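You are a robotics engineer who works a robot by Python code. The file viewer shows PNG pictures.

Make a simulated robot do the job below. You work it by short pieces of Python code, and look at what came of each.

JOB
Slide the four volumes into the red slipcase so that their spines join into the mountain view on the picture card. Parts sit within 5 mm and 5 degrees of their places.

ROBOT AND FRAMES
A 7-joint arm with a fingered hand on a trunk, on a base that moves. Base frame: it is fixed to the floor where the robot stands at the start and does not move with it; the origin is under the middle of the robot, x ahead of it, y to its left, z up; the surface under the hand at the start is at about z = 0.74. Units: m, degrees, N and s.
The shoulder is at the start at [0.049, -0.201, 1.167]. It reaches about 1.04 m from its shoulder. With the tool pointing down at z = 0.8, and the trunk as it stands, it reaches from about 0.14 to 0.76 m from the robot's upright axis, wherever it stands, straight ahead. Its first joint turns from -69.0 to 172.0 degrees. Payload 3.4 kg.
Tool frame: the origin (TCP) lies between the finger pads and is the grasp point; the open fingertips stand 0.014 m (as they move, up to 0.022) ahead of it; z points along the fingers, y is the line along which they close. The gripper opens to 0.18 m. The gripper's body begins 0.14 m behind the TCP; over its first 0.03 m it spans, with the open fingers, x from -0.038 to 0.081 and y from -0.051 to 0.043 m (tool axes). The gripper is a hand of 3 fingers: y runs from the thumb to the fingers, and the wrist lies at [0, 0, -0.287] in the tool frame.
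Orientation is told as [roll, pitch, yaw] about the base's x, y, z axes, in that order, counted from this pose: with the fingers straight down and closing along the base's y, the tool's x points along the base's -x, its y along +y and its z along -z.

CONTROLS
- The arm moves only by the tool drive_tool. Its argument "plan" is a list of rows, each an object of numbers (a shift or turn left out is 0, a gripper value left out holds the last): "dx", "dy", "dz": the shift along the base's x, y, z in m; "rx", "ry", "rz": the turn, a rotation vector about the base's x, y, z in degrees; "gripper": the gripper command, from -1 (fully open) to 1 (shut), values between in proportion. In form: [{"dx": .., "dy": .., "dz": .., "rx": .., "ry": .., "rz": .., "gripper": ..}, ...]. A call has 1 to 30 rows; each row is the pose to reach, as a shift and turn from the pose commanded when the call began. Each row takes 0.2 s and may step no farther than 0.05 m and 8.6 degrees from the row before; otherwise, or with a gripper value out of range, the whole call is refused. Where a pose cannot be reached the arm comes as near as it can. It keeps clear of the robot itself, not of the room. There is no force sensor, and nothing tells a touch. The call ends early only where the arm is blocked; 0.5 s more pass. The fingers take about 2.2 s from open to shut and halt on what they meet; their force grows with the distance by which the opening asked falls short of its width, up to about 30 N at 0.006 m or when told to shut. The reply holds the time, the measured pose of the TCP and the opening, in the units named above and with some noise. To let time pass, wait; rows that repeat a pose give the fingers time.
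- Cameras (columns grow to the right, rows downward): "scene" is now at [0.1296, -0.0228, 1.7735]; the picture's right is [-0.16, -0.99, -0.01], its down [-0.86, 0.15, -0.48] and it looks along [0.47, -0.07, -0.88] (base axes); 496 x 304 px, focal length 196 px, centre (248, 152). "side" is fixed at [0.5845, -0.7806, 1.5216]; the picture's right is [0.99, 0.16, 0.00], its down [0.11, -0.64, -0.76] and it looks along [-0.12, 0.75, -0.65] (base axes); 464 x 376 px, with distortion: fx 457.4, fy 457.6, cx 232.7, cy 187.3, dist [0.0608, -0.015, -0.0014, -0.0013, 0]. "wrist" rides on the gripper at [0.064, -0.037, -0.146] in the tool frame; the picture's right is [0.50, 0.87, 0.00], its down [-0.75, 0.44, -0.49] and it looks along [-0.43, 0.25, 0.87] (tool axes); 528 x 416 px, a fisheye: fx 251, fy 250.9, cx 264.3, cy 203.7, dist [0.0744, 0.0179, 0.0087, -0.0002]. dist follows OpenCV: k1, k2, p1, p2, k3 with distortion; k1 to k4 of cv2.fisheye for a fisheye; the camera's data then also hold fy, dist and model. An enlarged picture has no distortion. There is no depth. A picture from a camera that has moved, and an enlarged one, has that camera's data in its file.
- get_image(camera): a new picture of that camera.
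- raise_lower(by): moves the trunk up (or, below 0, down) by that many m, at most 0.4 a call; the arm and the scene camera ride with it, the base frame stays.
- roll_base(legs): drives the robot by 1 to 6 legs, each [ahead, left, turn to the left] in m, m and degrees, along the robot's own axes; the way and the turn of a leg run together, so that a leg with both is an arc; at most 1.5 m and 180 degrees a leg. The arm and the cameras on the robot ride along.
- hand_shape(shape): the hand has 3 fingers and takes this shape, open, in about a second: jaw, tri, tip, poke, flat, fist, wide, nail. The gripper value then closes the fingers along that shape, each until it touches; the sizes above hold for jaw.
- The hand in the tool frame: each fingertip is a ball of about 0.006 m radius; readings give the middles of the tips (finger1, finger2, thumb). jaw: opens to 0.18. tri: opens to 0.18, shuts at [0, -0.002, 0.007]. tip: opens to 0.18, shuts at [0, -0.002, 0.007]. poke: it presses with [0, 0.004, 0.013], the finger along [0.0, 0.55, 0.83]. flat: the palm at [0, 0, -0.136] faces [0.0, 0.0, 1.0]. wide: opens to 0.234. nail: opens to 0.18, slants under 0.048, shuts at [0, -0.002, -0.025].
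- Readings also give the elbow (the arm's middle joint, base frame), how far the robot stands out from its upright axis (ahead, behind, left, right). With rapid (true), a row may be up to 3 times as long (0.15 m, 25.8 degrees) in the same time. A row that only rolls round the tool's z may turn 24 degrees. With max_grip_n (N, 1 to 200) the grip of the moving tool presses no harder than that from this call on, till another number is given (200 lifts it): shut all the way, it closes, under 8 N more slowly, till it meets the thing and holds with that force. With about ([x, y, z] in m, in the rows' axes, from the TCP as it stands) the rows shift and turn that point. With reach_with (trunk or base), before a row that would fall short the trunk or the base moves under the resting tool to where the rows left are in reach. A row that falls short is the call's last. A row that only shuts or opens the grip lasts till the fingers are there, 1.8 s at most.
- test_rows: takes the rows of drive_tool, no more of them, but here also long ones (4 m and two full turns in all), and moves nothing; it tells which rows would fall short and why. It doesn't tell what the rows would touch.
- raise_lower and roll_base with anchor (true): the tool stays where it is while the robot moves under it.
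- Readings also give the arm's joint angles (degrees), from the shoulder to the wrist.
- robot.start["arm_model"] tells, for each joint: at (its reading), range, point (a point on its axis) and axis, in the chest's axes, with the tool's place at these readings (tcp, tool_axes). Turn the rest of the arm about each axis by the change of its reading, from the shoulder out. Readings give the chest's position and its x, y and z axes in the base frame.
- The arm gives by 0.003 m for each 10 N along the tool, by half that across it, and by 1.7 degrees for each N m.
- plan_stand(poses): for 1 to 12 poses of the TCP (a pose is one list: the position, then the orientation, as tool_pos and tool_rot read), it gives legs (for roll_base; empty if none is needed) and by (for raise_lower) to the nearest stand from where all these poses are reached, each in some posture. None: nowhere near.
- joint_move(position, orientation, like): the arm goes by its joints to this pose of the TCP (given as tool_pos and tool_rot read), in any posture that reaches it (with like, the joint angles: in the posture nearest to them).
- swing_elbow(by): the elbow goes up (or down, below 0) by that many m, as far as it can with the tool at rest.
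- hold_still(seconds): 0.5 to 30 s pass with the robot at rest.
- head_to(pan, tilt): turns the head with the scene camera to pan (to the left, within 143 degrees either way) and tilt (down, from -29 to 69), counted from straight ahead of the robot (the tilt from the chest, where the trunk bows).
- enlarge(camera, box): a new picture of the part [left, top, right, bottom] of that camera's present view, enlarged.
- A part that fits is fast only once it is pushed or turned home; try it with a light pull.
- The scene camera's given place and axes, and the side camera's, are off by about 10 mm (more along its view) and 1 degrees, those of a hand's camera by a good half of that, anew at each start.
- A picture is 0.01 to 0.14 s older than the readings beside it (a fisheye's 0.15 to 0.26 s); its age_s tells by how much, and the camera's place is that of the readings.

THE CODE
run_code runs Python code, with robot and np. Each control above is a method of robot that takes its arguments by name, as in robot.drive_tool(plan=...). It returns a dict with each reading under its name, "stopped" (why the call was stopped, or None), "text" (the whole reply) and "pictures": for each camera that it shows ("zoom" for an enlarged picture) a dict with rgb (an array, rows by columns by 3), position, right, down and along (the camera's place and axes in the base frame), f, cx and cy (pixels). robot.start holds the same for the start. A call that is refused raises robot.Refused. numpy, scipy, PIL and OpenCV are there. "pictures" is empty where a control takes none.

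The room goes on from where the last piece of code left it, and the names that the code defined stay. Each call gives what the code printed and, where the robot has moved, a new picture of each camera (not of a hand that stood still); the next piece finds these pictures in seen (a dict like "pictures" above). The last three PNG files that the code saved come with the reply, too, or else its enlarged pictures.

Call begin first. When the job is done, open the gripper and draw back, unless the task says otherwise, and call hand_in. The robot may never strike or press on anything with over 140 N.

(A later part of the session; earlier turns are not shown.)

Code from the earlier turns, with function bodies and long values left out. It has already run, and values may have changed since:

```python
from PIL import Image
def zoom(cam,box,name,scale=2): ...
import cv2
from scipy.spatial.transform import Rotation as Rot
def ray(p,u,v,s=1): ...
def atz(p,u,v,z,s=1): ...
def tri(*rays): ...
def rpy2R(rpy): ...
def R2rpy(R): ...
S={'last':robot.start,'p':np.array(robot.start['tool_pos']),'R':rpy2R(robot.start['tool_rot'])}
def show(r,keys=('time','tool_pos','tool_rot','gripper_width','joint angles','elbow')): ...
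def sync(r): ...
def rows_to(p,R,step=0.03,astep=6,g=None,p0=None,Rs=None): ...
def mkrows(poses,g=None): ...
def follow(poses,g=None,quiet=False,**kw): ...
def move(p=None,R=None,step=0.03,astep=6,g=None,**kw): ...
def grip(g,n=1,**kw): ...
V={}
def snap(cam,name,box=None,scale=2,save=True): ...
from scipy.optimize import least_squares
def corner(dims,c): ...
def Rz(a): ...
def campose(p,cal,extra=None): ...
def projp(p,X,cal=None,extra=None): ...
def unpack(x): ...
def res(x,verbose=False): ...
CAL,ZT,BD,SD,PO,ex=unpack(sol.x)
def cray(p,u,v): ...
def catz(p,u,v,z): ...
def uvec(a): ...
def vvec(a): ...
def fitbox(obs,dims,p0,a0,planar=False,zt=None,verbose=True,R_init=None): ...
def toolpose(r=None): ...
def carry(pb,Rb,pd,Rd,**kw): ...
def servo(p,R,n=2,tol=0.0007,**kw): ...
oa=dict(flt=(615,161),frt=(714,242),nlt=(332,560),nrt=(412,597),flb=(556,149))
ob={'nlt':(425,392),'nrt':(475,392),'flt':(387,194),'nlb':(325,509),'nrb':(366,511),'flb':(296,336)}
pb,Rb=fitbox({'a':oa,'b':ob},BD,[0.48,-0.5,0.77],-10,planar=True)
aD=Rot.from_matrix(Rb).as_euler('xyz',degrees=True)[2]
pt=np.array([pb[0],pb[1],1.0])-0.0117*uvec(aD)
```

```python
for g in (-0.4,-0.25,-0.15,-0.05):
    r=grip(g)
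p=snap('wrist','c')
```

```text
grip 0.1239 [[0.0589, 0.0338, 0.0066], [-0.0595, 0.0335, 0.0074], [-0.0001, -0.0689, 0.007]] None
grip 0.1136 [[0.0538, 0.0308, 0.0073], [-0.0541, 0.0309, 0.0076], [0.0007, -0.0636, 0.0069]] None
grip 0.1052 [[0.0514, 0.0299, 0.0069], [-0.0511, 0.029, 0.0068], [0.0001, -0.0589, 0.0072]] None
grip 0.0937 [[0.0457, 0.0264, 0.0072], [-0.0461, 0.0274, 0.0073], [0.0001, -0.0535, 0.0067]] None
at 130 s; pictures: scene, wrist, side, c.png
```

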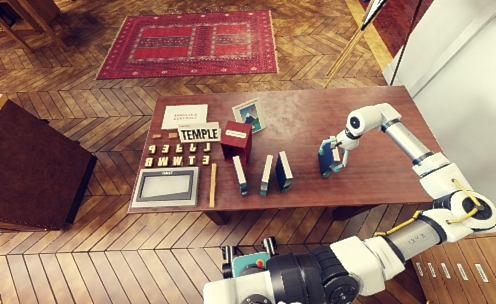

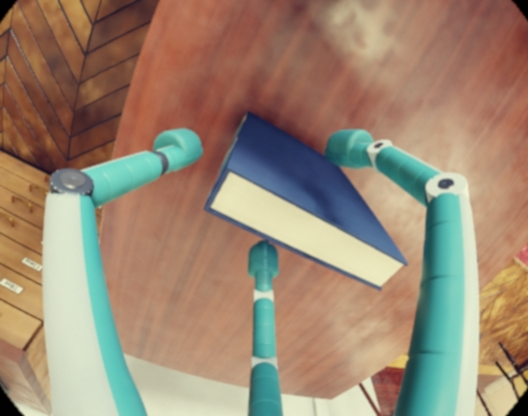

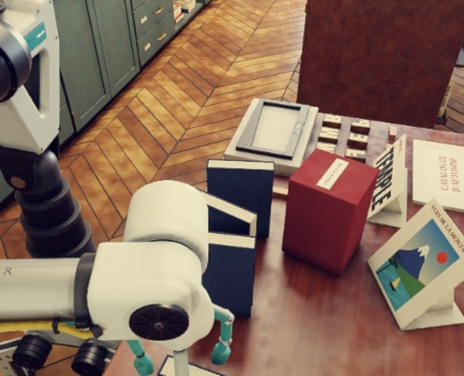

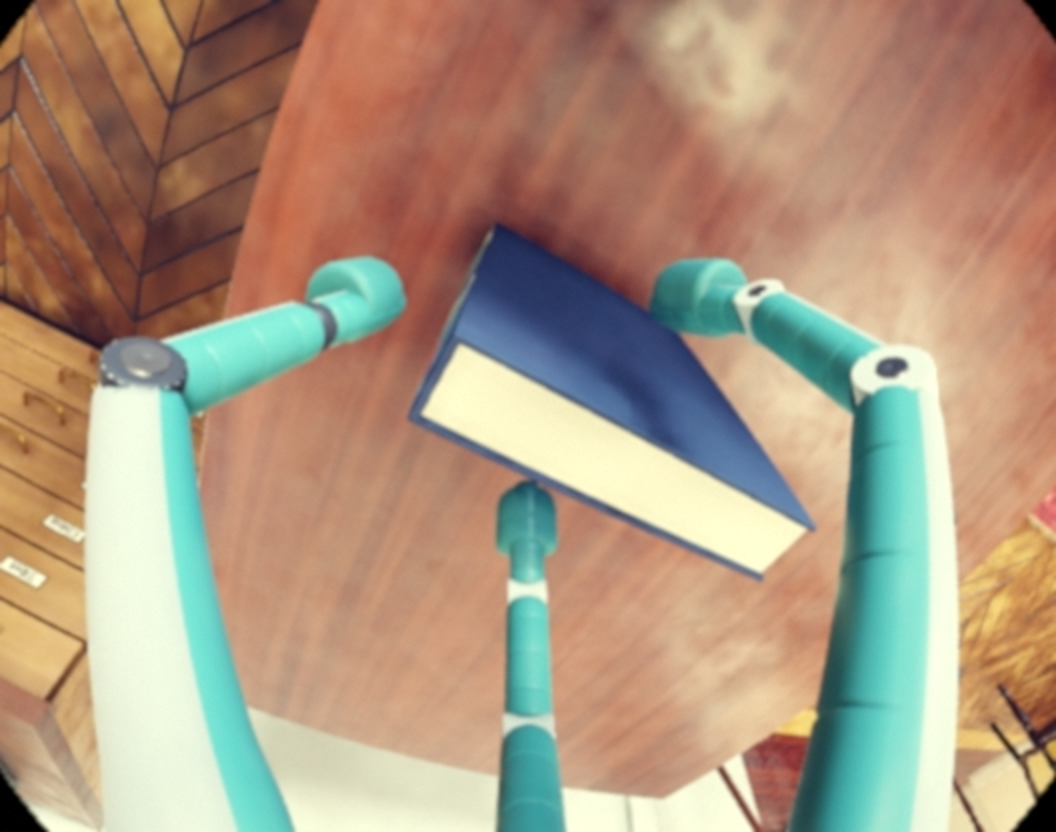

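```python
pb0,Rb0=fitbox({'a':dict(nlt=(358,285),nrt=(319,375),flt=(764,501),frt=(708,556),nlb=(457,202),flb=(641,308))},BD,[0.48,-0.5,0.77],-10)
pb,Rb=fitbox({'c':dict(nlt=(455,337),nrt=(409,418),flt=(818,528),frt=(762,581),nlb=(495,223))},BD,[0.48,-0.5,0.77],-10)
tp,tR=toolpose()
for (p_,R_) in ((pb0,Rb0),(pb,Rb)):
    print('spine centre in tool',tR.T@(p_+R_@[-BD[0]/2,0,0.165]-tp))
p=snap('scene','b',[300,115,390,195])
```

```text
pos(bottom centre) [ 0.4829 -0.4799  0.7434] rpy [ -0.09   0.42 -11.74] rms 0.61 max 1.1
pos(bottom centre) [ 0.5099 -0.4855  0.7449] rpy [ -0.31   0.4  -11.62] rms 1.11 max 2.5
spine centre in tool [ 0.0003 -0.0572  0.0056]
spine centre in tool [ 0.0009 -0.0298  0.004 ]
at 130 s; pictures: b.png
```

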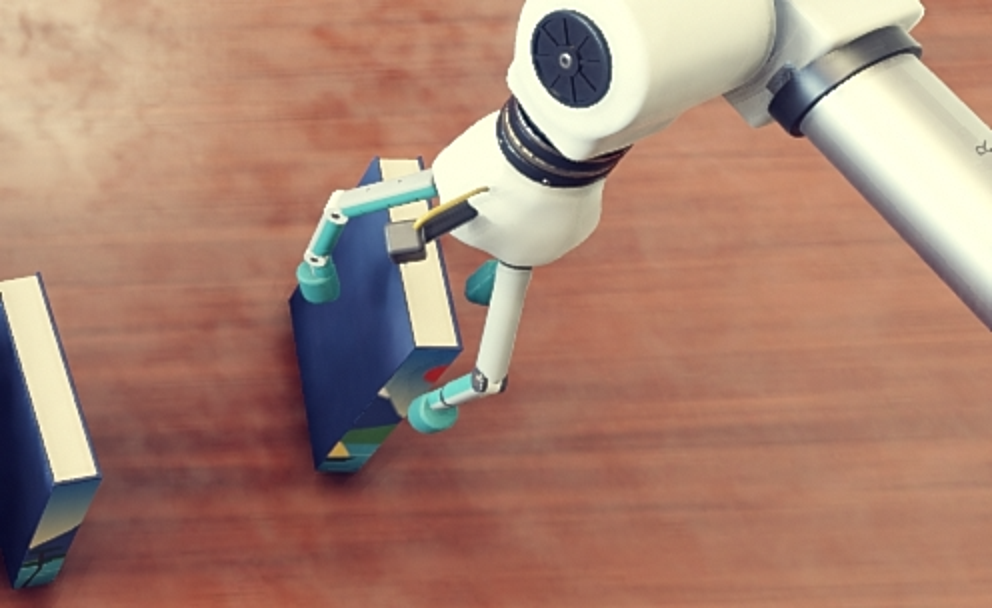

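```python
r=grip(1)
for i in range(4):
    r=robot.hold_still(seconds=1);print(r['gripper_width'],r['fingertips'])
p=snap('wrist','a')
r=move(S['p']+[0,0,0.012],step=0.003);print(r['fingertips'])
r=robot.hold_still(seconds=3);show(r);print(r['fingertips'])
p=snap('wrist','b')
```

```text
grip 0.0385 [[0.0171, 0.0041, 0.0044], [-0.0179, 0.0062, 0.0051], [-0.0002, -0.0214, 0.003]] None
0.0376 [[0.0175, 0.0064, 0.005], [-0.0178, 0.007, 0.0054], [0.0005, -0.0202, 0.0038]]
0.037 [[0.0175, 0.0064, 0.005], [-0.0179, 0.008, 0.0061], [0.0005, -0.0202, 0.0038]]
0.037 [[0.0175, 0.0064, 0.005], [-0.0179, 0.008, 0.0061], [0.0005, -0.0202, 0.0038]]
0.0372 [[0.0175, 0.0064, 0.005], [-0.0179, 0.008, 0.0061], [0.0005, -0.0202, 0.0038]]
time: 138.7 | tool_pos: [0.4708, -0.4769, 0.9232] | tool_rot: [-0.5, -0.2, -101.8] | gripper_width: 0.0356 | joint angles: [-38.7, 100.7, 44.4, 94.3, -82.6, 89.6, -156.5] | elbow: [0.133, -0.5758, 1.2176] | stopped: None
[[0.0176, 0.0075, 0.0055], [-0.0181, 0.0089, 0.0058], [-0.0006, -0.0194, 0.0036]]
time: 141.7 | tool_pos: [0.4707, -0.4769, 0.9233] | tool_rot: [-0.6, -0.2, -101.8] | gripper_width: 0.0356 | joint angles: [-38.7, 100.7, 44.4, 94.3, -82.6, 89.6, -156.5] | elbow: [0.1336, -0.5749, 1.2163] | stopped: None
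[[0.0176, 0.0075, 0.0055], [-0.0181, 0.0089, 0.0058], [-0.0006, -0.0194, 0.0036]]
at 142 s; pictures: scene, wrist, side, a.png, b.png
```

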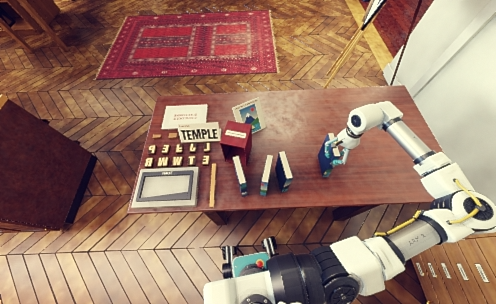

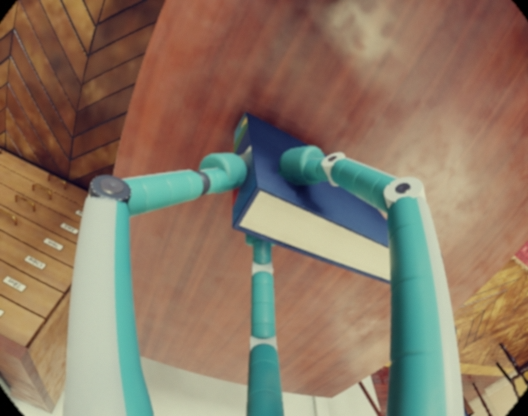

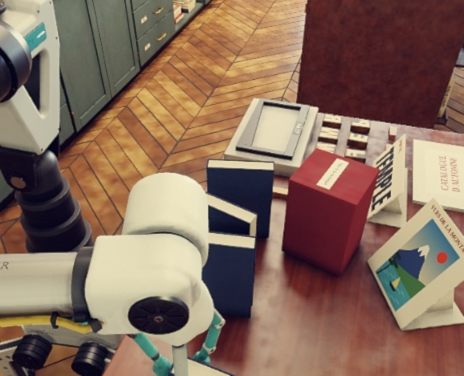

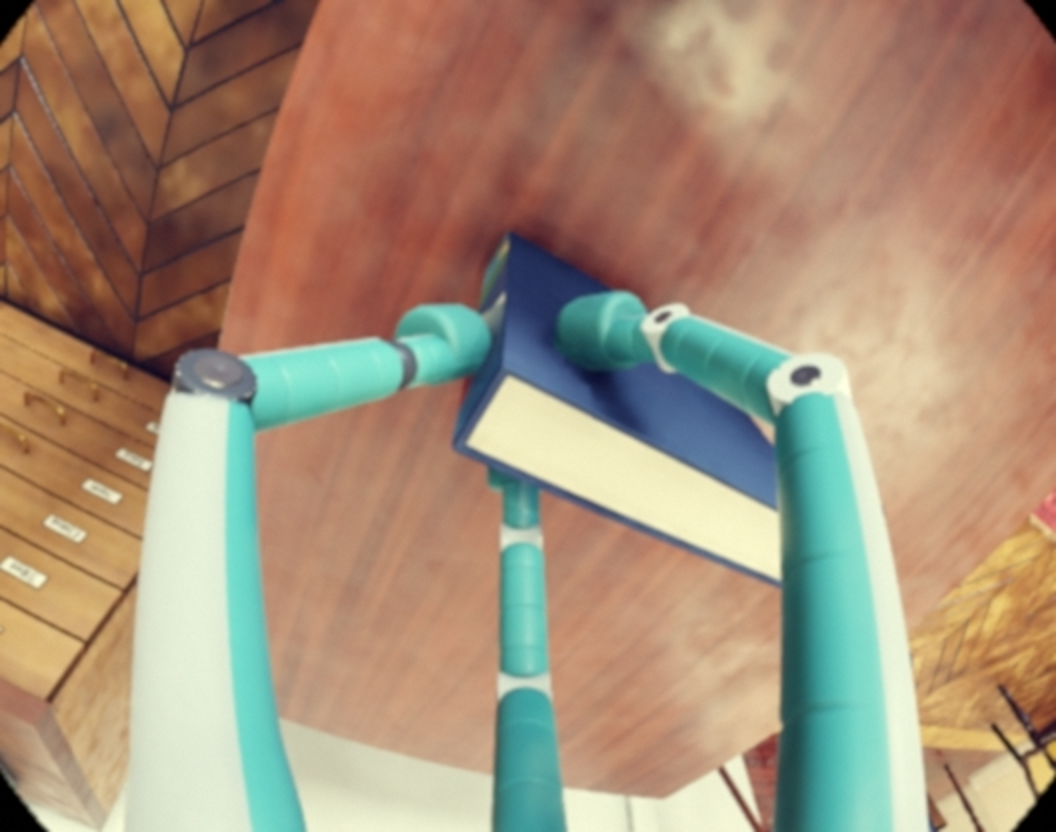

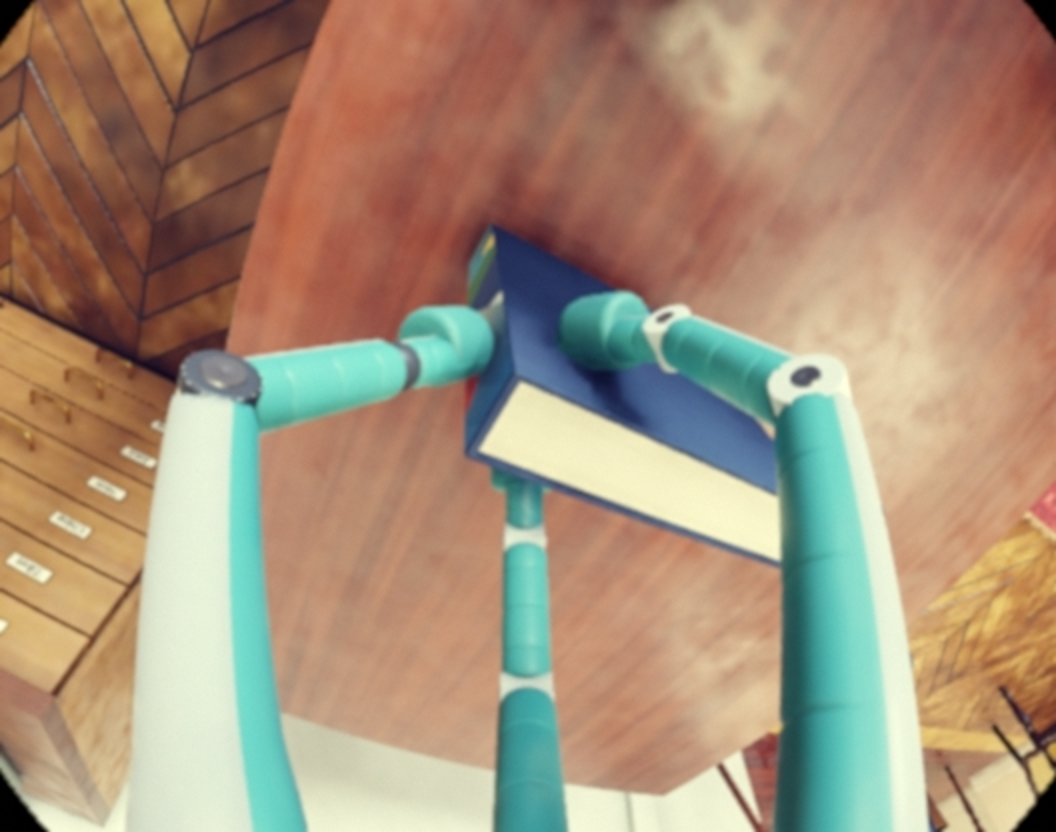

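```python
r=move(S['p']+[0,0,-0.012],step=0.003)
for g in (0.6,0.45,0.2,-0.2):
    r=grip(g)
p=snap('wrist','a')
r=move(S['p']+[0,0,0.15],step=0.015)
p=snap('scene','b',[300,115,390,195])
```

```text
time: 143.1 | tool_pos: [0.4733, -0.4761, 0.9147] | tool_rot: [-0.4, 0.0, -101.7] | gripper_width: 0.0356 | joint angles: [-39.5, 100.7, 43.7, 94.2, -82.8, 88.0, -156.6] | elbow: [0.1319, -0.5754, 1.2166] | stopped: None
grip 0.0376 [[0.0203, 0.006, 0.0063], [-0.0198, 0.0088, 0.0057], [0.0005, -0.0223, 0.0042]] None
grip 0.0504 [[0.0265, 0.0153, 0.0068], [-0.0262, 0.0146, 0.0063], [0.0004, -0.032, 0.0075]] None
grip 0.0718 [[0.0374, 0.0211, 0.0065], [-0.0364, 0.0209, 0.0068], [0.0003, -0.042, 0.007]] None
grip 0.1074 [[0.0523, 0.0297, 0.008], [-0.0515, 0.03, 0.0067], [-0.0003, -0.0601, 0.0069]] None
time: 148.7 | tool_pos: [0.4724, -0.4764, 1.0642] | tool_rot: [-0.4, 0.0, -101.7] | gripper_width: 0.1075 | joint angles: [-27.6, 106.4, 48.3, 87.6, -76.8, 104.3, -158.2] | elbow: [0.1415, -0.5631, 1.2618] | stopped: None
at 149 s; pictures: scene, wrist, side, a.png, b.png
```

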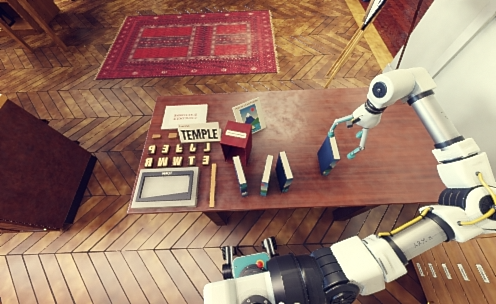

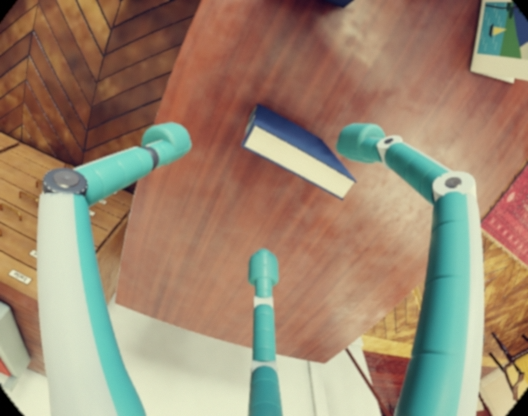

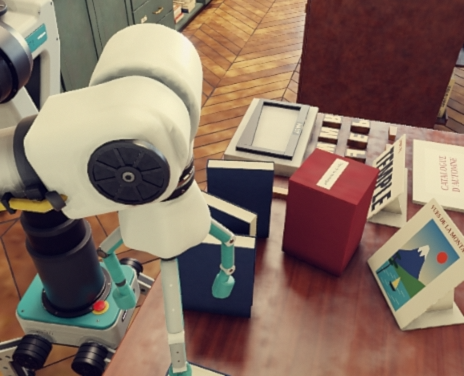

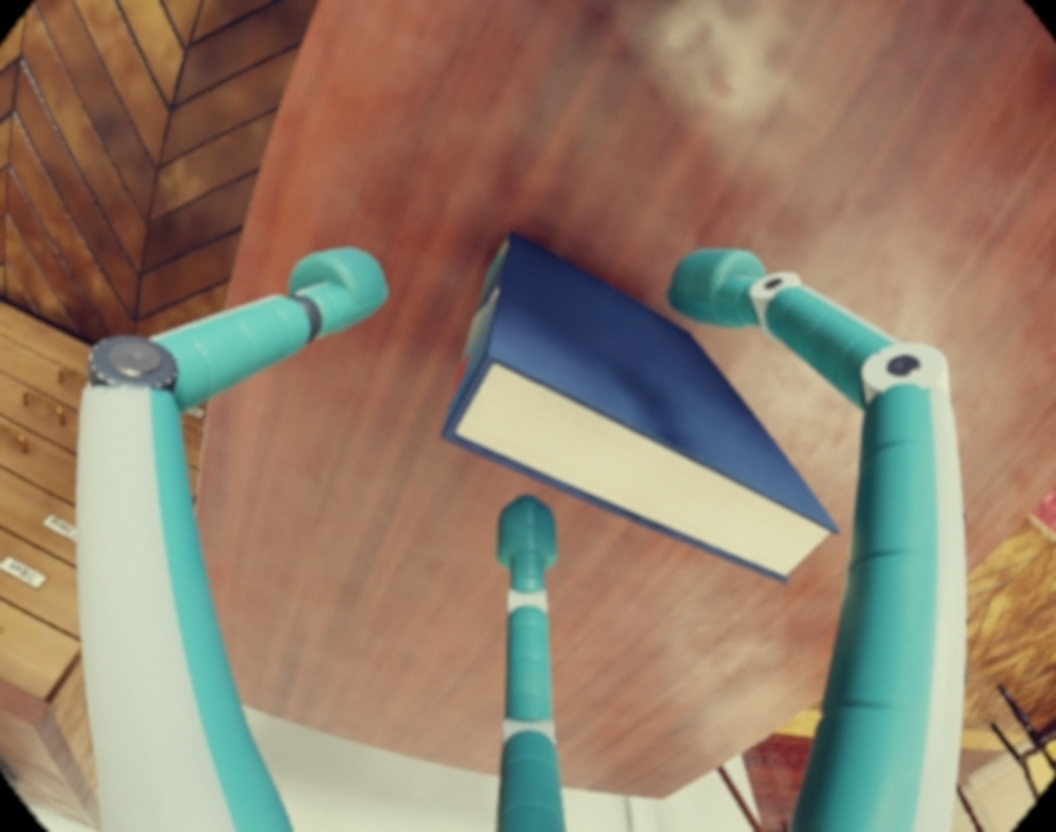

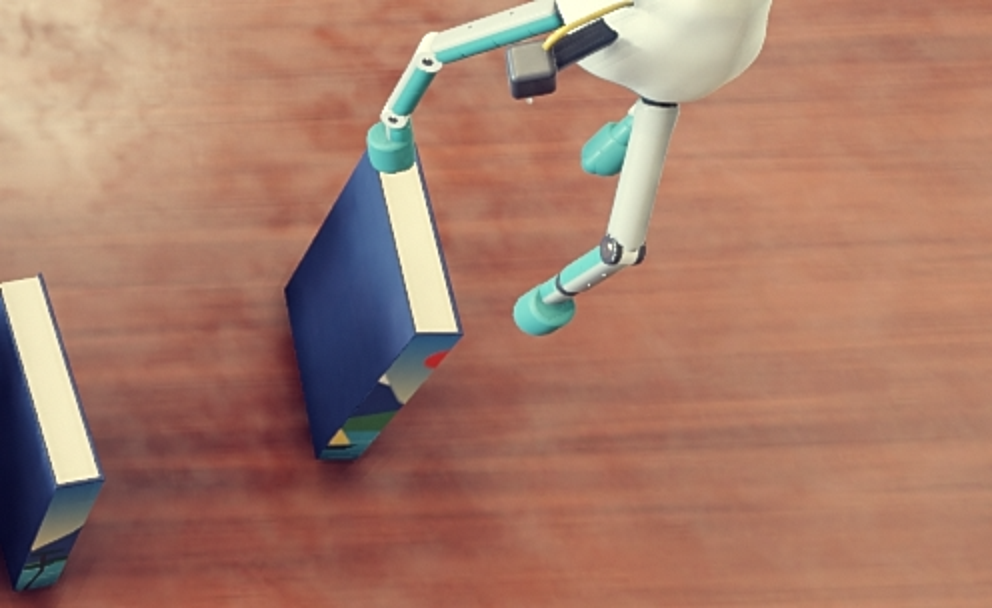

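```python
oa=dict(nlt=(489,357),nrt=(442,437),flt=(839,532),frt=(786,583),nlb=(512,232),flb=(691,335))
ob={'nlt':(414,334),'nrt':(463,335),'nlb':(316,459),'nrb':(355,460),'flb':(285,291)}
pb,Rb=fitbox({'a':oa,'b':ob},BD,[0.52,-0.49,0.77],-10,planar=True)
PO['D']=np.array([pb[0],pb[1],Rot.from_matrix(Rb).as_euler('xyz',degrees=True)[2]])
sc=dict(robot.start['pictures']['scene']);sc['cam']='scene';sc['s']=1
print('table corners',[catz(sc,u,v,ZT) for u,v in ((128,213),(470,199),(404,86),(158,97))])
print('strip',[catz(sc,u,v,ZT+0.01) for u,v in ((211,206),(215,164))],'frame',[catz(sc,u,v,ZT+0.02) for u,v in ((196,204),(199,166))])
AM=robot.start['arm_model']
AX=np.array(AM['axis']);PT=np.array(AM['point']);Q0=np.array(AM['at']);RNG=np.array(AM['range'])
TA=np.array(AM['tool_axes']).T
def fk(q,cp,cR):
    R=np.eye(3);t=np.zeros(3);pts=[]
    for i in range(7):
        pts.append(cR@(R@PT[i]+t)+cp)
        Ri=Rot.from_rotvec(AX[i]/np.linalg.norm(AX[i])*(q[i]-Q0[i]),degrees=True).as_matrix()
        t=R@(PT[i]-Ri@PT[i])+t;R=R@Ri
    return cR@(R@np.array(AM['tcp'])+t)+cp,cR@R@TA,np.array(pts)
def chest(r=None):
    r=S['last'] if r is None else r
    return np.array(r['chest position']),np.array(r['chest axes']).T
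r=S['last'];p_,R_,pts=fk(np.array(r['joint angles']),*chest());print(p_,R2rpy(R_),pts[3],r['tool_pos'],r['tool_rot'],r['elbow'])
def ik(p,R,q0,cp,cR,w=0.002):
    def f(q):
        pp,RR,_=fk(q,cp,cR)
        return np.r_[(pp-p)*100,Rot.from_matrix(RR@R.T).as_rotvec()*30,w*(q-q0)]
    s=least_squares(f,np.clip(q0,RNG[:,0]+1,RNG[:,1]-1),bounds=(RNG[:,0],RNG[:,1]))
    return s.x,np.linalg.norm(s.fun[:6])
def Rtool(a,tilt,up=True):
    "tool z along heading a, tilted down by tilt (90 = straight down); up: tool x up/forward, thumb on the left"
    z=uvec(a)*np.cos(np.radians(tilt))+np.array([0,0,-np.sin(np.radians(tilt))])
    y=-vvec(a) if up else vvec(a)
    return np.stack([np.cross(y,z),y,z],1)
def chest_at(x,y,h,dz=0):
    cp=np.array([0.037,-0.0076,1.167+dz]);cR=Rot.from_euler('y',5.7,degrees=True).as_matrix()
    return Rz(h)@cp+[x,y,0],Rz(h)@cR
rng=np.random.default_rng(0)
def sols(p,R,ch,n=12):
    out=[]
    for i in range(n):
        q,e=ik(np.array(p),R,rng.uniform(RNG[:,0]*0.7,RNG[:,1]*0.7),*ch,w=0.0005)
        if e<0.05: out.append(q)
    for q in out:
        print(q.round(0),'margin',np.minimum(q-RNG[:,0],RNG[:,1]-q).min().round(0),'elbow',fk(q,*ch)[2][3].round(2))
print('here');sols([0.45,-0.66,0.845],Rtool(-15,0,False),chest_at(0,0,0))
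print('back');sols([0.45,-0.66,0.845],Rtool(-15,0,False),chest_at(-0.25,-0.15,0))
```

```text
pos(bottom centre) [ 0.5214 -0.4856  0.7442] rpy [  0.     0.   -10.25] rms 1.01 max 2.8
table corners [array([0.434 , 0.5787, 0.7442]), array([ 0.1962, -1.1493,  0.7442]), array([ 0.9923, -1.2602,  0.7442]), array([1.2334, 0.4658, 0.7442])]
strip [array([0.3912, 0.1511, 0.7542]), array([0.6252, 0.1096, 0.7542])] frame [array([0.4122, 0.2245, 0.7642]), array([0.6243, 0.1986, 0.7642])]
[ 0.4707 -0.4693  1.0695] [  -0.1506   -0.3385 -101.7438] [ 0.1404 -0.5625  1.2635] [0.4724, -0.4764, 1.0642] [-0.4, 0.0, -101.7] [0.1415, -0.5631, 1.2618]
here
[-30.  24.  34. 101. -13.  13. -40.] margin 36.0 elbow [-0.12 -0.38  0.87]
[  64.   11.  132.   98. -152.  112.  -27.] margin 3.0 elbow [ 0.36 -0.3   0.96]
[  33.   -2.   92.  113.   60.  -87. -162.] margin 10.0 elbow [ 0.23 -0.22  0.83]
[-12.  11.  53.  92. -69.  36.   0.] margin 34.0 elbow [-0.04 -0.3   0.81]
[ -1.   5.  65.  92. -84.  49.   5.] margin 28.0 elbow [ 0.02 -0.27  0.79]
[-26.  21.  37.  97. -31.  18. -25.] margin 40.0 elbow [-0.11 -0.36  0.86]
[-29.  24.  34. 100. -16.  14. -37.] margin 37.0 elbow [-0.12 -0.38  0.87]
[  52.   97. -115.   92.  -79.  -68.   90.] margin 32.0 elbow [ 0.03 -0.59  1.17]
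[-32.  27.  32. 104.   6.  10. -57.] margin 34.0 elbow [-0.13 -0.39  0.89]
[ -39.   32.   34.  113.   65.    6. -109.] margin 27.0 elbow [-0.15 -0.42  0.93]
[  6.  97. -75.  92. -74. -74.  91.] margin 41.0 elbow [ 0.06 -0.59  1.18]
[ 140.  147. -146.  114.   69.    7. -112.] margin 0.0 elbow [-0.15 -0.43  0.93]
back
[  5.  19.  17.  86. -90.   3.  20.] margin 42.0 elbow [-0.17 -0.49  0.81]
[ 73. -18. 105. 103.  31. -77. 165.] margin 5.0 elbow [ 0.15 -0.26  1.01]
[  7.  12.  14.  97.  -1. -12. -78.] margin 35.0 elbow [-0.16 -0.44  0.79]
[  13.    0.   27.  103.   31.  -24. -122.] margin 23.0 elbow [-0.12 -0.37  0.79]
[ 68. -20.  98. 103.  33. -74. 170.] margin 2.0 elbow [ 0.13 -0.25  0.99]
[  7.  12.  14.  96.  -4. -11. -74.] margin 35.0 elbow [-0.16 -0.44  0.79]
[  64.   71. -108.   88.  -55.  -58.   61.] margin 39.0 elbow [-0.07 -0.71  1.08]
[  6.  15.  12.  94. -18.  -8. -58.] margin 38.0 elbow [-0.16 -0.46  0.8 ]
[  7.  12.  14.  96.  -5. -11. -73.] margin 35.0 elbow [-0.16 -0.44  0.79]
[  4.  20.  13.  86. -71.  -2.   2.] margin 43.0 elbow [-0.17 -0.49  0.81]
[  8.   9.  17.  99.   9. -14. -90.] margin 32.0 elbow [-0.15 -0.43  0.79]
[  5.  20.  16.  86. -89.   1.  19.] margin 43.0 elbow [-0.17 -0.5   0.81]
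at 149 s; pictures: none, as the robot has not moved
```

```python
def test(poses):
    t=robot.test_rows(plan=mkrows([(np.array(p,float),R) for p,R in poses]));print(t['text'])
r=move([0.47,-0.45,1.08],rpy2R([0,0,185.35]))
aA=PO['A'][2]
pA=np.array([PO['A'][0],PO['A'][1],0])-0.009*vvec(aA)
RA=rpy2R([0,0,aA+180])
test([(pA+[0,0,1.03],RA),(pA+[0,0,0.905],RA),(pA+[0,0,1.13],RA),([0.46,-0.72,1.13],RA),([0.46,-0.72,0.905],RA)])
```

```text
time: 151.9 | tool_pos: [0.4707, -0.4489, 1.0809] | tool_rot: [-0.4, 0.1, -174.8] | gripper_width: 0.1075 | joint angles: [-27.5, 108.0, 49.2, 89.9, -74.5, 104.3, -81.3] | elbow: [0.1448, -0.5615, 1.2793] | stopped: None
would fall short: row 1, 2, 3 (row 1: joint 1, 2 at its end (1 is at the shoulder); short by 0.02 m and 0.0 degrees; another posture of the arm reaches the last pose; with reach_with the robot looks for a place from which the rows are in reach)
fingertips at the last pose, as now bent (base frame): [[0.514, -0.743, 0.898], [0.411, -0.753, 0.899], [0.454, -0.659, 0.9]]
at 152 s; pictures: scene, wrist, side
```

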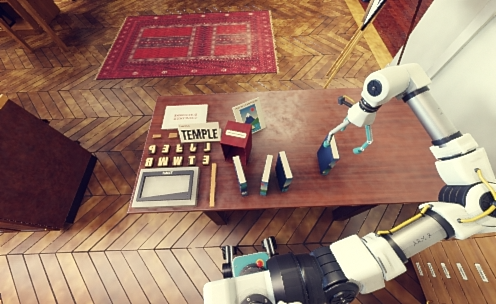

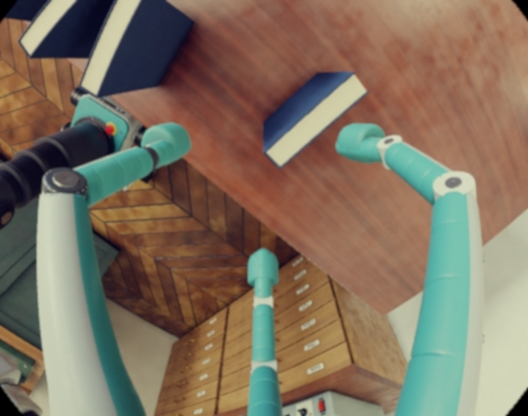

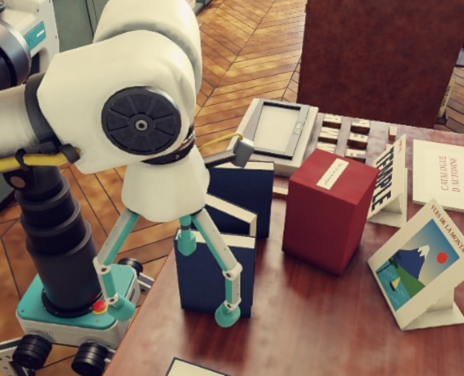

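```python
r=move([0.47,-0.40,1.10],RA)
r=robot.roll_base(legs=[[0,0.13,0]]);sync(r);S['off']=np.zeros(3);print(r['text'])
r=robot.raise_lower(by=0.06);sync(r);print(r['text'])
test([(pA+[0,0,1.03],RA),(pA+[0,0,0.905],RA),(pA+[0,0,1.13],RA),([0.46,-0.63,1.13],RA),([0.46,-0.63,0.905],RA)])
```

```text
time: 152.9 | tool_pos: [0.4697, -0.3995, 1.1034] | tool_rot: [-0.3, -0.1, -174.8] | gripper_width: 0.1075 | joint angles: [-27.1, 112.7, 49.7, 92.7, -69.9, 103.2, -74.9] | elbow: [0.1578, -0.5483, 1.303] | stopped: None
time: 155.2
tool_pos: [0.4714, -0.2999, 1.0923]
tool_rot: [-1.7, 0.1, -175.0]
gripper_width: 0.1075
shape: jaw
fingertips: [[0.0523, 0.0297, 0.008], [-0.0515, 0.03, 0.0067], [-0.0003, -0.0601, 0.0069]]
joint angles: [-27.1, 112.1, 49.6, 92.4, -70.0, 103.2, -75.4]
elbow: [0.1596, -0.4251, 1.2978]
trunk travel left (down, up): [-0.276, 0.267]
robot x, y, heading: [0.0005, 0.1235, -0.1]
stands out: [0.553, 0.262, 0.255, 0.654]
chest position: [0.0311, 0.0955, 1.1701]
chest axes: [[0.9952, 0.0044, -0.0976], [-0.002, 0.9997, 0.0249], [0.0977, -0.0246, 0.9949]]
head pan, tilt: [-9.5, 61.2]
time: 156.6
tool_pos: [0.4714, -0.2827, 1.1592]
tool_rot: [-0.8, -0.2, -175.0]
gripper_width: 0.1075
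shape: jaw
fingertips: [[0.0523, 0.0297, 0.008], [-0.0515, 0.03, 0.0067], [-0.0003, -0.0601, 0.0069]]
joint angles: [-15.2, 122.9, 21.1, 90.1, -58.1, 90.2, -83.6]
elbow: [0.1266, -0.396, 1.4301]
trunk travel left (down, up): [-0.336, 0.207]
robot x, y, heading: [0.003, 0.1199, 0.1]
stands out: [0.555, 0.263, 0.258, 0.596]
chest position: [0.0165, 0.1214, 1.2301]
chest axes: [[0.9989, 0.0019, -0.0472], [-0.0019, 1.0, 0.0006], [0.0472, -0.0005, 0.9989]]
head pan, tilt: [-9.5, 61.1]
the hand was carried 0.015 m aside
every row is in reach
fingertips at the last pose, as now bent (base frame): [[0.514, -0.651, 0.898], [0.411, -0.661, 0.899], [0.454, -0.566, 0.899]]
at 157 s; pictures: scene, wrist, side
```

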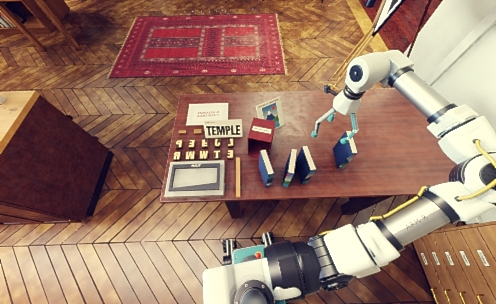

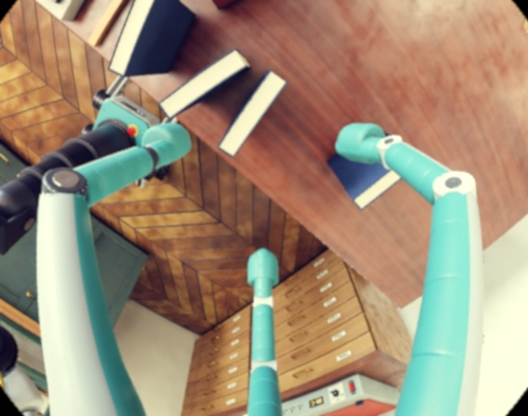

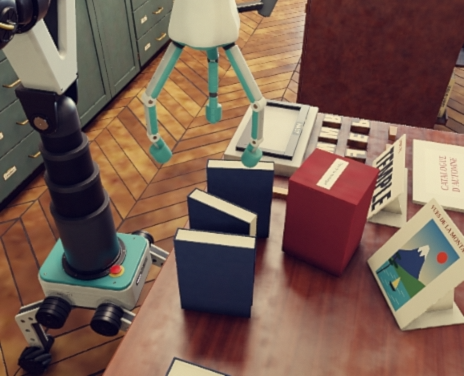

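```python
EDGES=[('nlb','nrb'),('flb','frb'),('nlt','nrt'),('flt','frt'),('nlb','flb'),('nrb','frb'),('nlt','flt'),('nrt','frt'),('nlb','nlt'),('nrb','nrt'),('flb','flt'),('frb','frt')]
def planar(n): return np.array([PO[n][0],PO[n][1],ZT]),Rz(PO[n][2])
def overlay(name,boxes,out=None):
    p=V[name];s=p['s'];im=Image.fromarray(p['rgb']);im=np.array(im.resize((im.width*s,im.height*s),Image.BICUBIC))
    o,Rc=campose(p,CAL[p['cam']])
    for (pp,RR,dims) in boxes:
        for a,b in EDGES:
            A=RR@corner(dims,a)+pp;B=RR@corner(dims,b)+pp
            vis=False
            for i,(ch,ax) in enumerate(zip(a,range(3))):
                if b[i]==ch:
                    nrm=RR[:,ax]*(1 if ch in 'flt' else -1)
                    if nrm@(o-A)>0: vis=True
            if not vis: continue
            X=A+np.linspace(0,1,15)[:,None]*(B-A)
            if ((X-o)@Rc[:,2]).min()<0.01: continue
            uv=projp(p,X)
            cv2.polylines(im,[np.round(uv*16).astype(np.int32)],False,(0,255,0),1,cv2.LINE_AA,4)
    Image.fromarray(im).save((out or name)+'.png')
def allboxes(ns='ABCDS'): return [(*planar(n),SD if n=='S' else BD) for n in ns]
r=grip(0.1)
r=move(pA+[0,0,1.08],RA)
r=servo(pA+[0,0,0.975],RA,step=0.02)
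p=snap('wrist','a');overlay('a',allboxes())
```

```text
grip 0.0805 [[0.0407, 0.0241, 0.0077], [-0.0403, 0.0237, 0.0072], [0.0, -0.047, 0.007]] None
!! short 0.014191772608487557 time: 160.6
tool_pos: [0.4814, -0.0172, 1.0813]
tool_rot: [0.6, -0.1, -174.7]
gripper_width: 0.0806
shape: jaw
fingertips: [[0.0407, 0.0241, 0.0077], [-0.0403, 0.0237, 0.0072], [0.0, -0.047, 0.007]]
joint angles: [-40.3, 141.4, 46.8, 102.7, -57.2, 75.4, -49.3]
elbow: [0.2643, -0.2956, 1.4455]
joints allow a turn about the tool's z of: [220.0, -130.0]
trunk travel left (down, up): [-0.336, 0.207]
robot x, y, heading: [0.0007, 0.1226, -0.3]
stands out: [0.584, 0.264, 0.259, 0.504]
chest position: [0.0162, 0.1305, 1.2291]
chest axes: [[0.9988, 0.0021, -0.048], [-0.0023, 1.0, -0.0036], [0.048, 0.0037, 0.9988]]
head pan, tilt: [-9.5, 61.1]
Traceback (most recent call last):
  File "code30", line 23, in <module>
    r=move(pA+[0,0,1.08],RA)
  File "code4", line 42, in move
    return follow(rows_to(p,R,step,astep),g,**kw)
  File "code4", line 36, in follow
    print('!! short',err,r['text']); sync(r); raise RuntimeError('short')
                                              ^^^^^^^^^^^^^^^^^^^^^^^^^^^
RuntimeError: short
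at 161 s; pictures: scene, wrist, side
```

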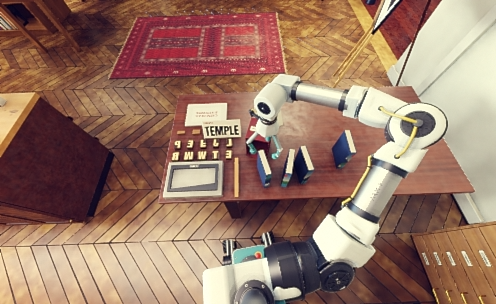

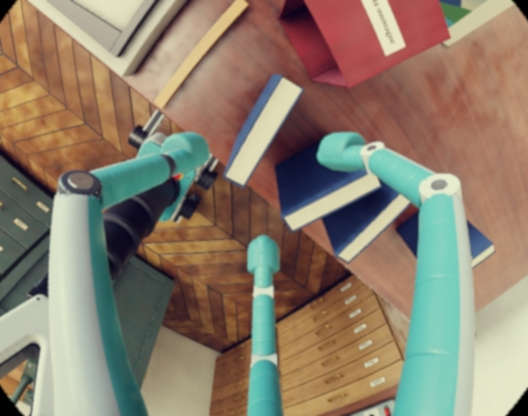

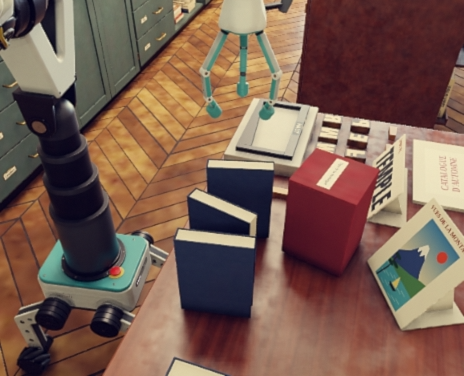

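```python
def reading(n=2,dt=0.5):
    rs=[robot.hold_still(seconds=dt) for _ in range(n)];S['last']=rs[-1]
    return np.mean([x['tool_pos'] for x in rs],0),Rot.from_matrix([rpy2R(x['tool_rot']) for x in rs]).mean().as_matrix()
def resync(n=3):
    S['p'],S['R']=reading(n)
def servo(p,R,n=3,tol=0.0008,atol=0.25,**kw):
    p=np.array(p,float)
    r=move(p,R,quiet=True,**kw)
    for i in range(n):
        mp,mR=reading()
        e=p-mp;ea=Rot.from_matrix(R@mR.T).magnitude()*57.3
        if np.abs(e).max()<tol and ea<atol: break
        S['p'],S['R']=mp,mR
        r=move(p,R,quiet=True)
    show(S['last']);return S['last']
robot.hold_still(seconds=1);resync()
r=servo(pA+[0,0,0.975],RA,step=0.02)
p=snap('wrist','a');overlay('a',allboxes())
```

```text
time: 169.6 | tool_pos: [0.4856, -0.031, 0.9761] | tool_rot: [0.0, 0.1, -174.5] | gripper_width: 0.0806 | joint angles: [-48.8, 142.0, 42.7, 105.5, -64.7, 64.4, -46.4] | elbow: [0.2957, -0.2965, 1.4074] | stopped: None
at 170 s; pictures: scene, wrist, side, a.png
```

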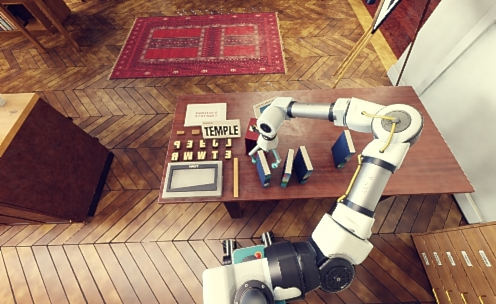

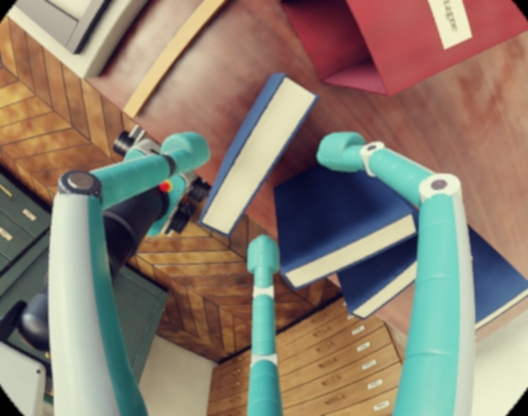

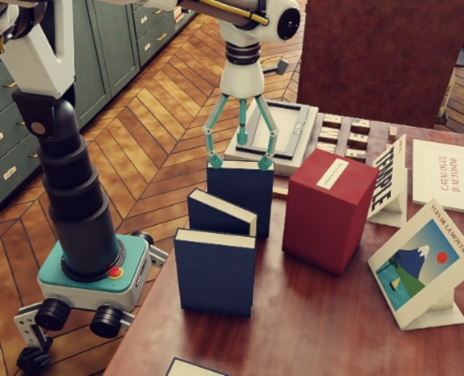

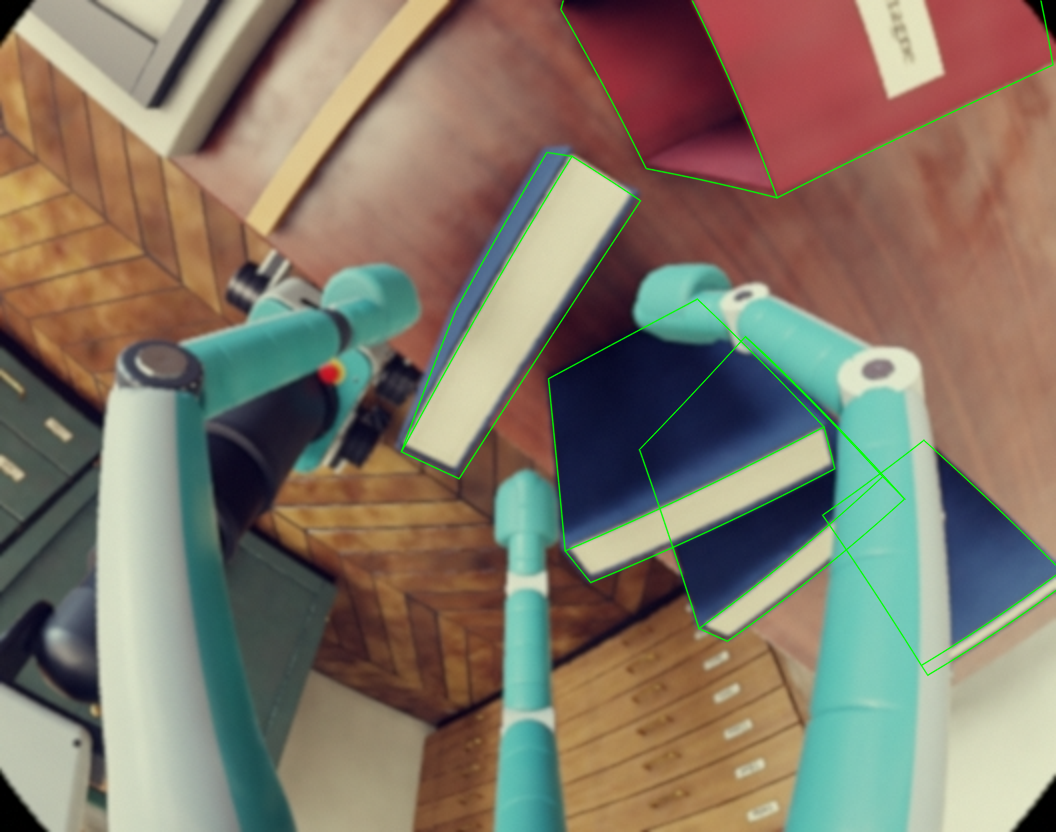

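```python
def yaw(R): return Rot.from_matrix(R).as_euler('xyz',degrees=True)[2]
pb,Rb=fitbox({'a':dict(flt=(570,146),frt=(640,192),nlt=(398,446),nrt=(456,472),flb=(546,148))},BD,[0.48,-0.02,0.75],5,planar=True)
PO['A']=np.array([pb[0],pb[1],yaw(Rb)]);aA=PO['A'][2]
pA=np.array([pb[0],pb[1],0])-0.009*vvec(aA);RA=rpy2R([0,0,aA+180])
r=servo(pA+[0,0,0.903],RA,step=0.012)
def squeeze(T=6):
    r=grip(0.45)
    r=grip(1)
    for i in range(T//2):
        r=robot.hold_still(seconds=2);print(r['gripper_width'],r['fingertips'])
    S['last']=r
squeeze(6)
p=snap('wrist','a')
r=move(S['p']+[0,0,0.015],step=0.003);print(r['fingertips'])
r=robot.hold_still(seconds=4);show(r);print(r['fingertips'])
p=snap('wrist','b')
```

```text
pos(bottom centre) [ 0.4855 -0.0197  0.7442] rpy [0.   0.   5.17] rms 0.54 max 1.0
time: 176.6 | tool_pos: [0.4849, -0.0289, 0.9029] | tool_rot: [0.2, -0.1, -174.6] | gripper_width: 0.0806 | joint angles: [-55.5, 144.3, 40.3, 105.2, -69.9, 57.3, -43.1] | elbow: [0.3227, -0.2832, 1.3789] | stopped: None
grip 0.0489 [[0.0282, 0.0161, 0.0081], [-0.0282, 0.0159, 0.0077], [-0.0003, -0.0318, 0.0083]] None
grip 0.0376 [[0.0241, 0.0134, 0.0069], [-0.0191, 0.0128, 0.0087], [-0.0004, -0.0281, 0.0073]] None
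0.0307 [[0.0106, 0.0079, 0.003], [0.0023, 0.0082, 0.0064], [0.0, -0.0294, 0.0069]]
0.0302 [[0.0106, 0.0079, 0.003], [0.0039, 0.0081, 0.0055], [-0.0007, -0.0287, 0.0069]]
0.0309 [[0.01, 0.0075, 0.003], [0.0029, 0.0082, 0.0057], [-0.0007, -0.0287, 0.0069]]
time: 187.0 | tool_pos: [0.4853, -0.0282, 0.9173] | tool_rot: [0.2, 0.0, -174.8] | gripper_width: 0.0305 | joint angles: [-54.0, 143.9, 40.7, 105.4, -68.7, 58.6, -43.7] | elbow: [0.3182, -0.2889, 1.383] | stopped: None
[[0.008, 0.0075, 0.0027], [0.002, 0.007, 0.0065], [0.0002, -0.03, 0.0053]]
time: 191.0 | tool_pos: [0.4852, -0.0282, 0.9172] | tool_rot: [0.2, 0.0, -174.8] | gripper_width: 0.0305 | joint angles: [-54.0, 143.9, 40.7, 105.4, -68.7, 58.6, -43.7] | elbow: [0.3182, -0.2889, 1.383] | stopped: None
[[0.008, 0.0075, 0.0027], [0.002, 0.007, 0.0065], [0.0002, -0.03, 0.0053]]
at 191 s; pictures: scene, wrist, side, a.png, b.png
```

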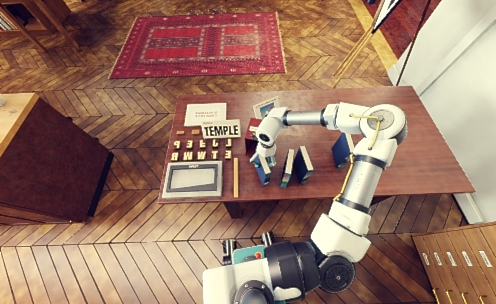

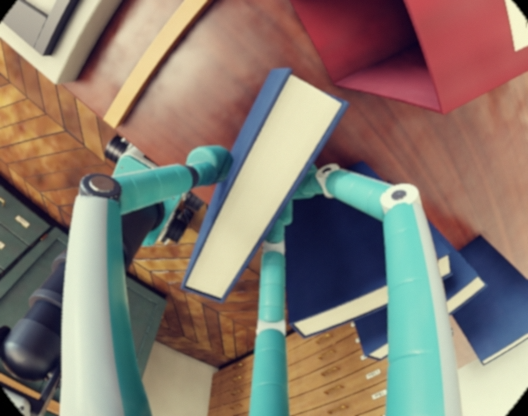

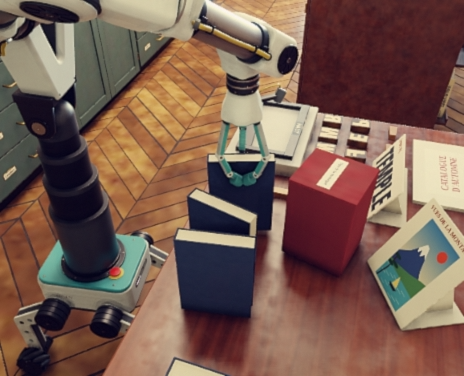

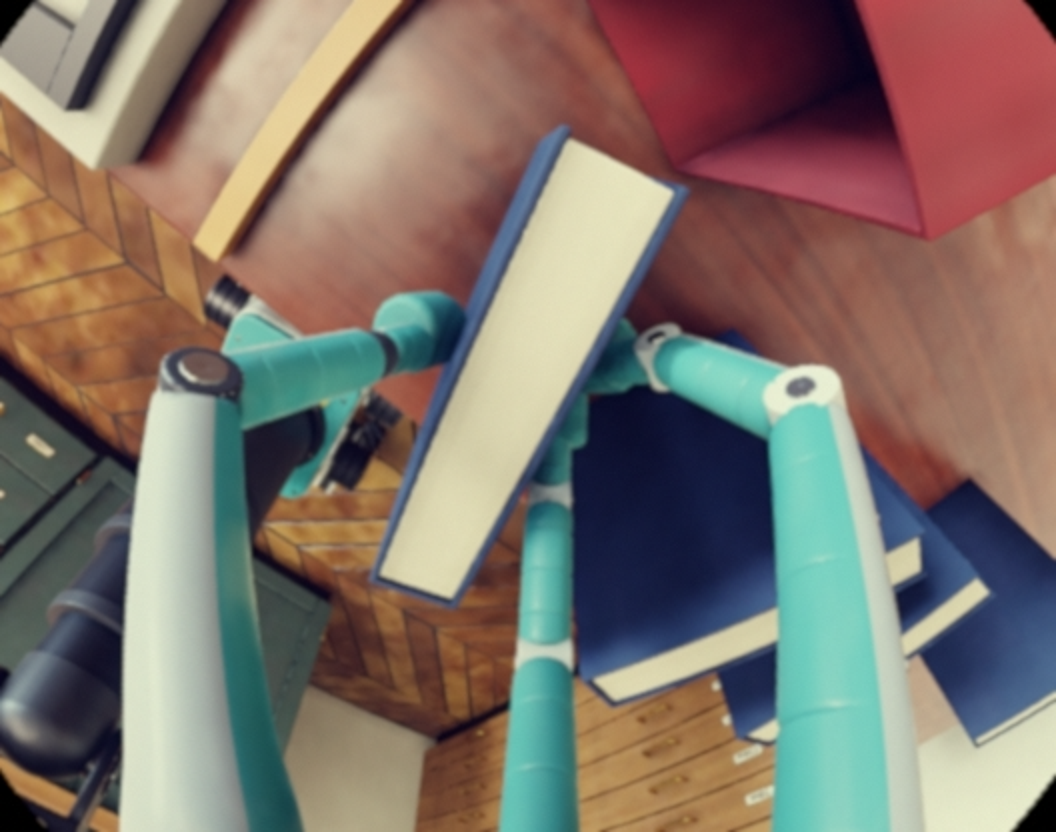

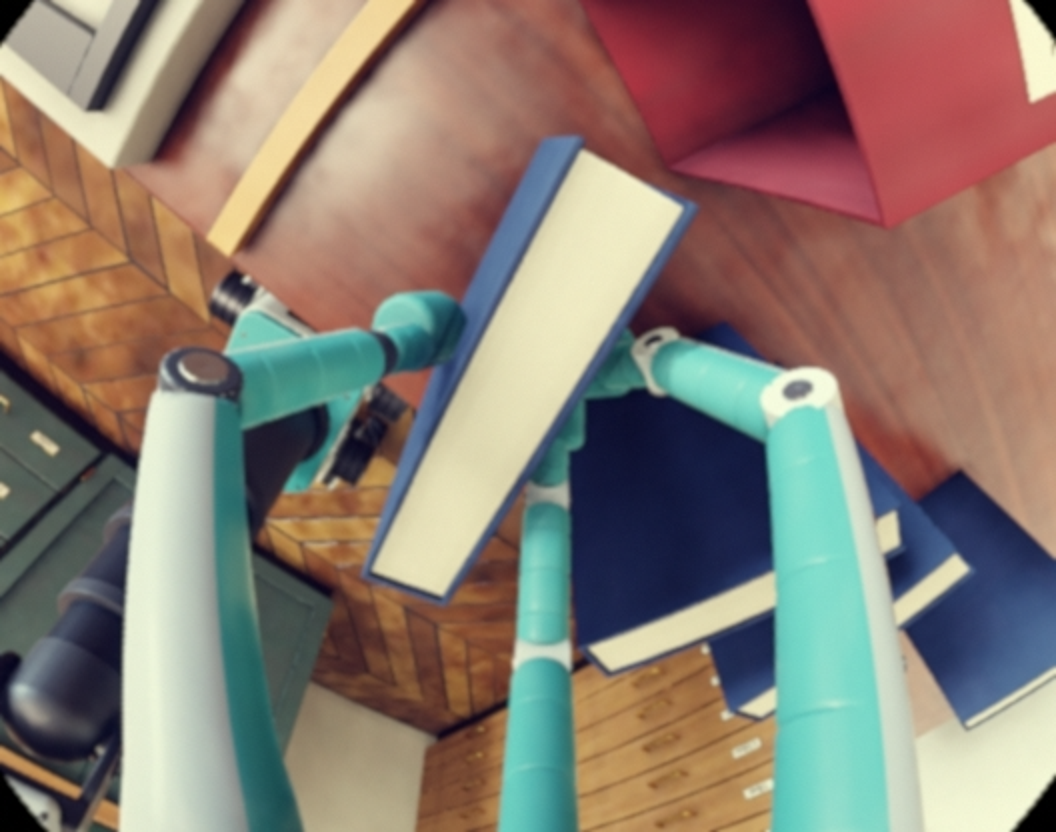

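```python
def glide(p=None,R=None,step=0.02,astep=4,**kw):
    p=S['p'] if p is None else np.array(p,float); R=S['R'] if R is None else R
    d=p-S['p']; rv=Rot.from_matrix(R@S['R'].T).as_rotvec(degrees=True)
    n=max(2,int(np.ceil(1.57*max(np.linalg.norm(d)/step,np.linalg.norm(rv)/astep))))
    if n>30:
        n=30
        if 1.57*max(np.linalg.norm(d)/0.045,np.linalg.norm(rv)/8)>30:
            glide(S['p']+d/2,Rot.from_rotvec(rv/2,degrees=True).as_matrix()@S['R'],step,astep,**kw);return glide(p,R,step,astep,**kw)
    ts=0.5-0.5*np.cos(np.pi*np.arange(1,n+1)/n)
    return follow([(S['p']+d*t,Rot.from_rotvec(rv*t,degrees=True).as_matrix()@S['R']) for t in ts],**kw)
r=glide([S['p'][0]-0.01,S['p'][1],1.135]);print(r['fingertips'])
r=glide([0.46,-0.645,1.135],step=0.03);print(r['fingertips'])
r=glide([0.46,-0.645,0.93],rpy2R([0,0,170]));print(r['fingertips'])
robot.hold_still(seconds=2)
p=snap('wrist','a')
```

```text
time: 196.1 | tool_pos: [0.4752, -0.0263, 1.1346] | tool_rot: [0.2, 0.0, -174.8] | gripper_width: 0.0305 | joint angles: [-36.2, 141.3, 48.9, 100.8, -53.7, 81.2, -50.4] | elbow: [0.2472, -0.2973, 1.4634] | stopped: None
[[0.008, 0.0075, 0.0027], [0.002, 0.007, 0.0065], [0.0002, -0.03, 0.0053]]
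time: 203.7 | tool_pos: [0.4599, -0.6439, 1.1361] | tool_rot: [0.2, 0.0, -174.7] | gripper_width: 0.0305 | joint angles: [-41.1, 117.2, 33.8, 25.1, -70.3, 101.3, -140.8] | elbow: [0.1867, -0.4088, 1.3511] | stopped: None
[[0.0053, 0.0057, 0.0019], [-0.0007, 0.0057, 0.0069], [0.0002, -0.0298, 0.0055]]
time: 208.5 | tool_pos: [0.4581, -0.6441, 0.9319] | tool_rot: [0.2, -0.1, 170.2] | gripper_width: 0.0301 | joint angles: [-56.4, 107.4, 31.5, 40.4, -62.6, 78.7, -119.6] | elbow: [0.1614, -0.4401, 1.2791] | stopped: None
[[0.0073, 0.0073, 0.0021], [0.0025, 0.0086, 0.0062], [-0.0005, -0.0281, 0.0058]]
at 211 s; pictures: scene, wrist, side, a.png
```

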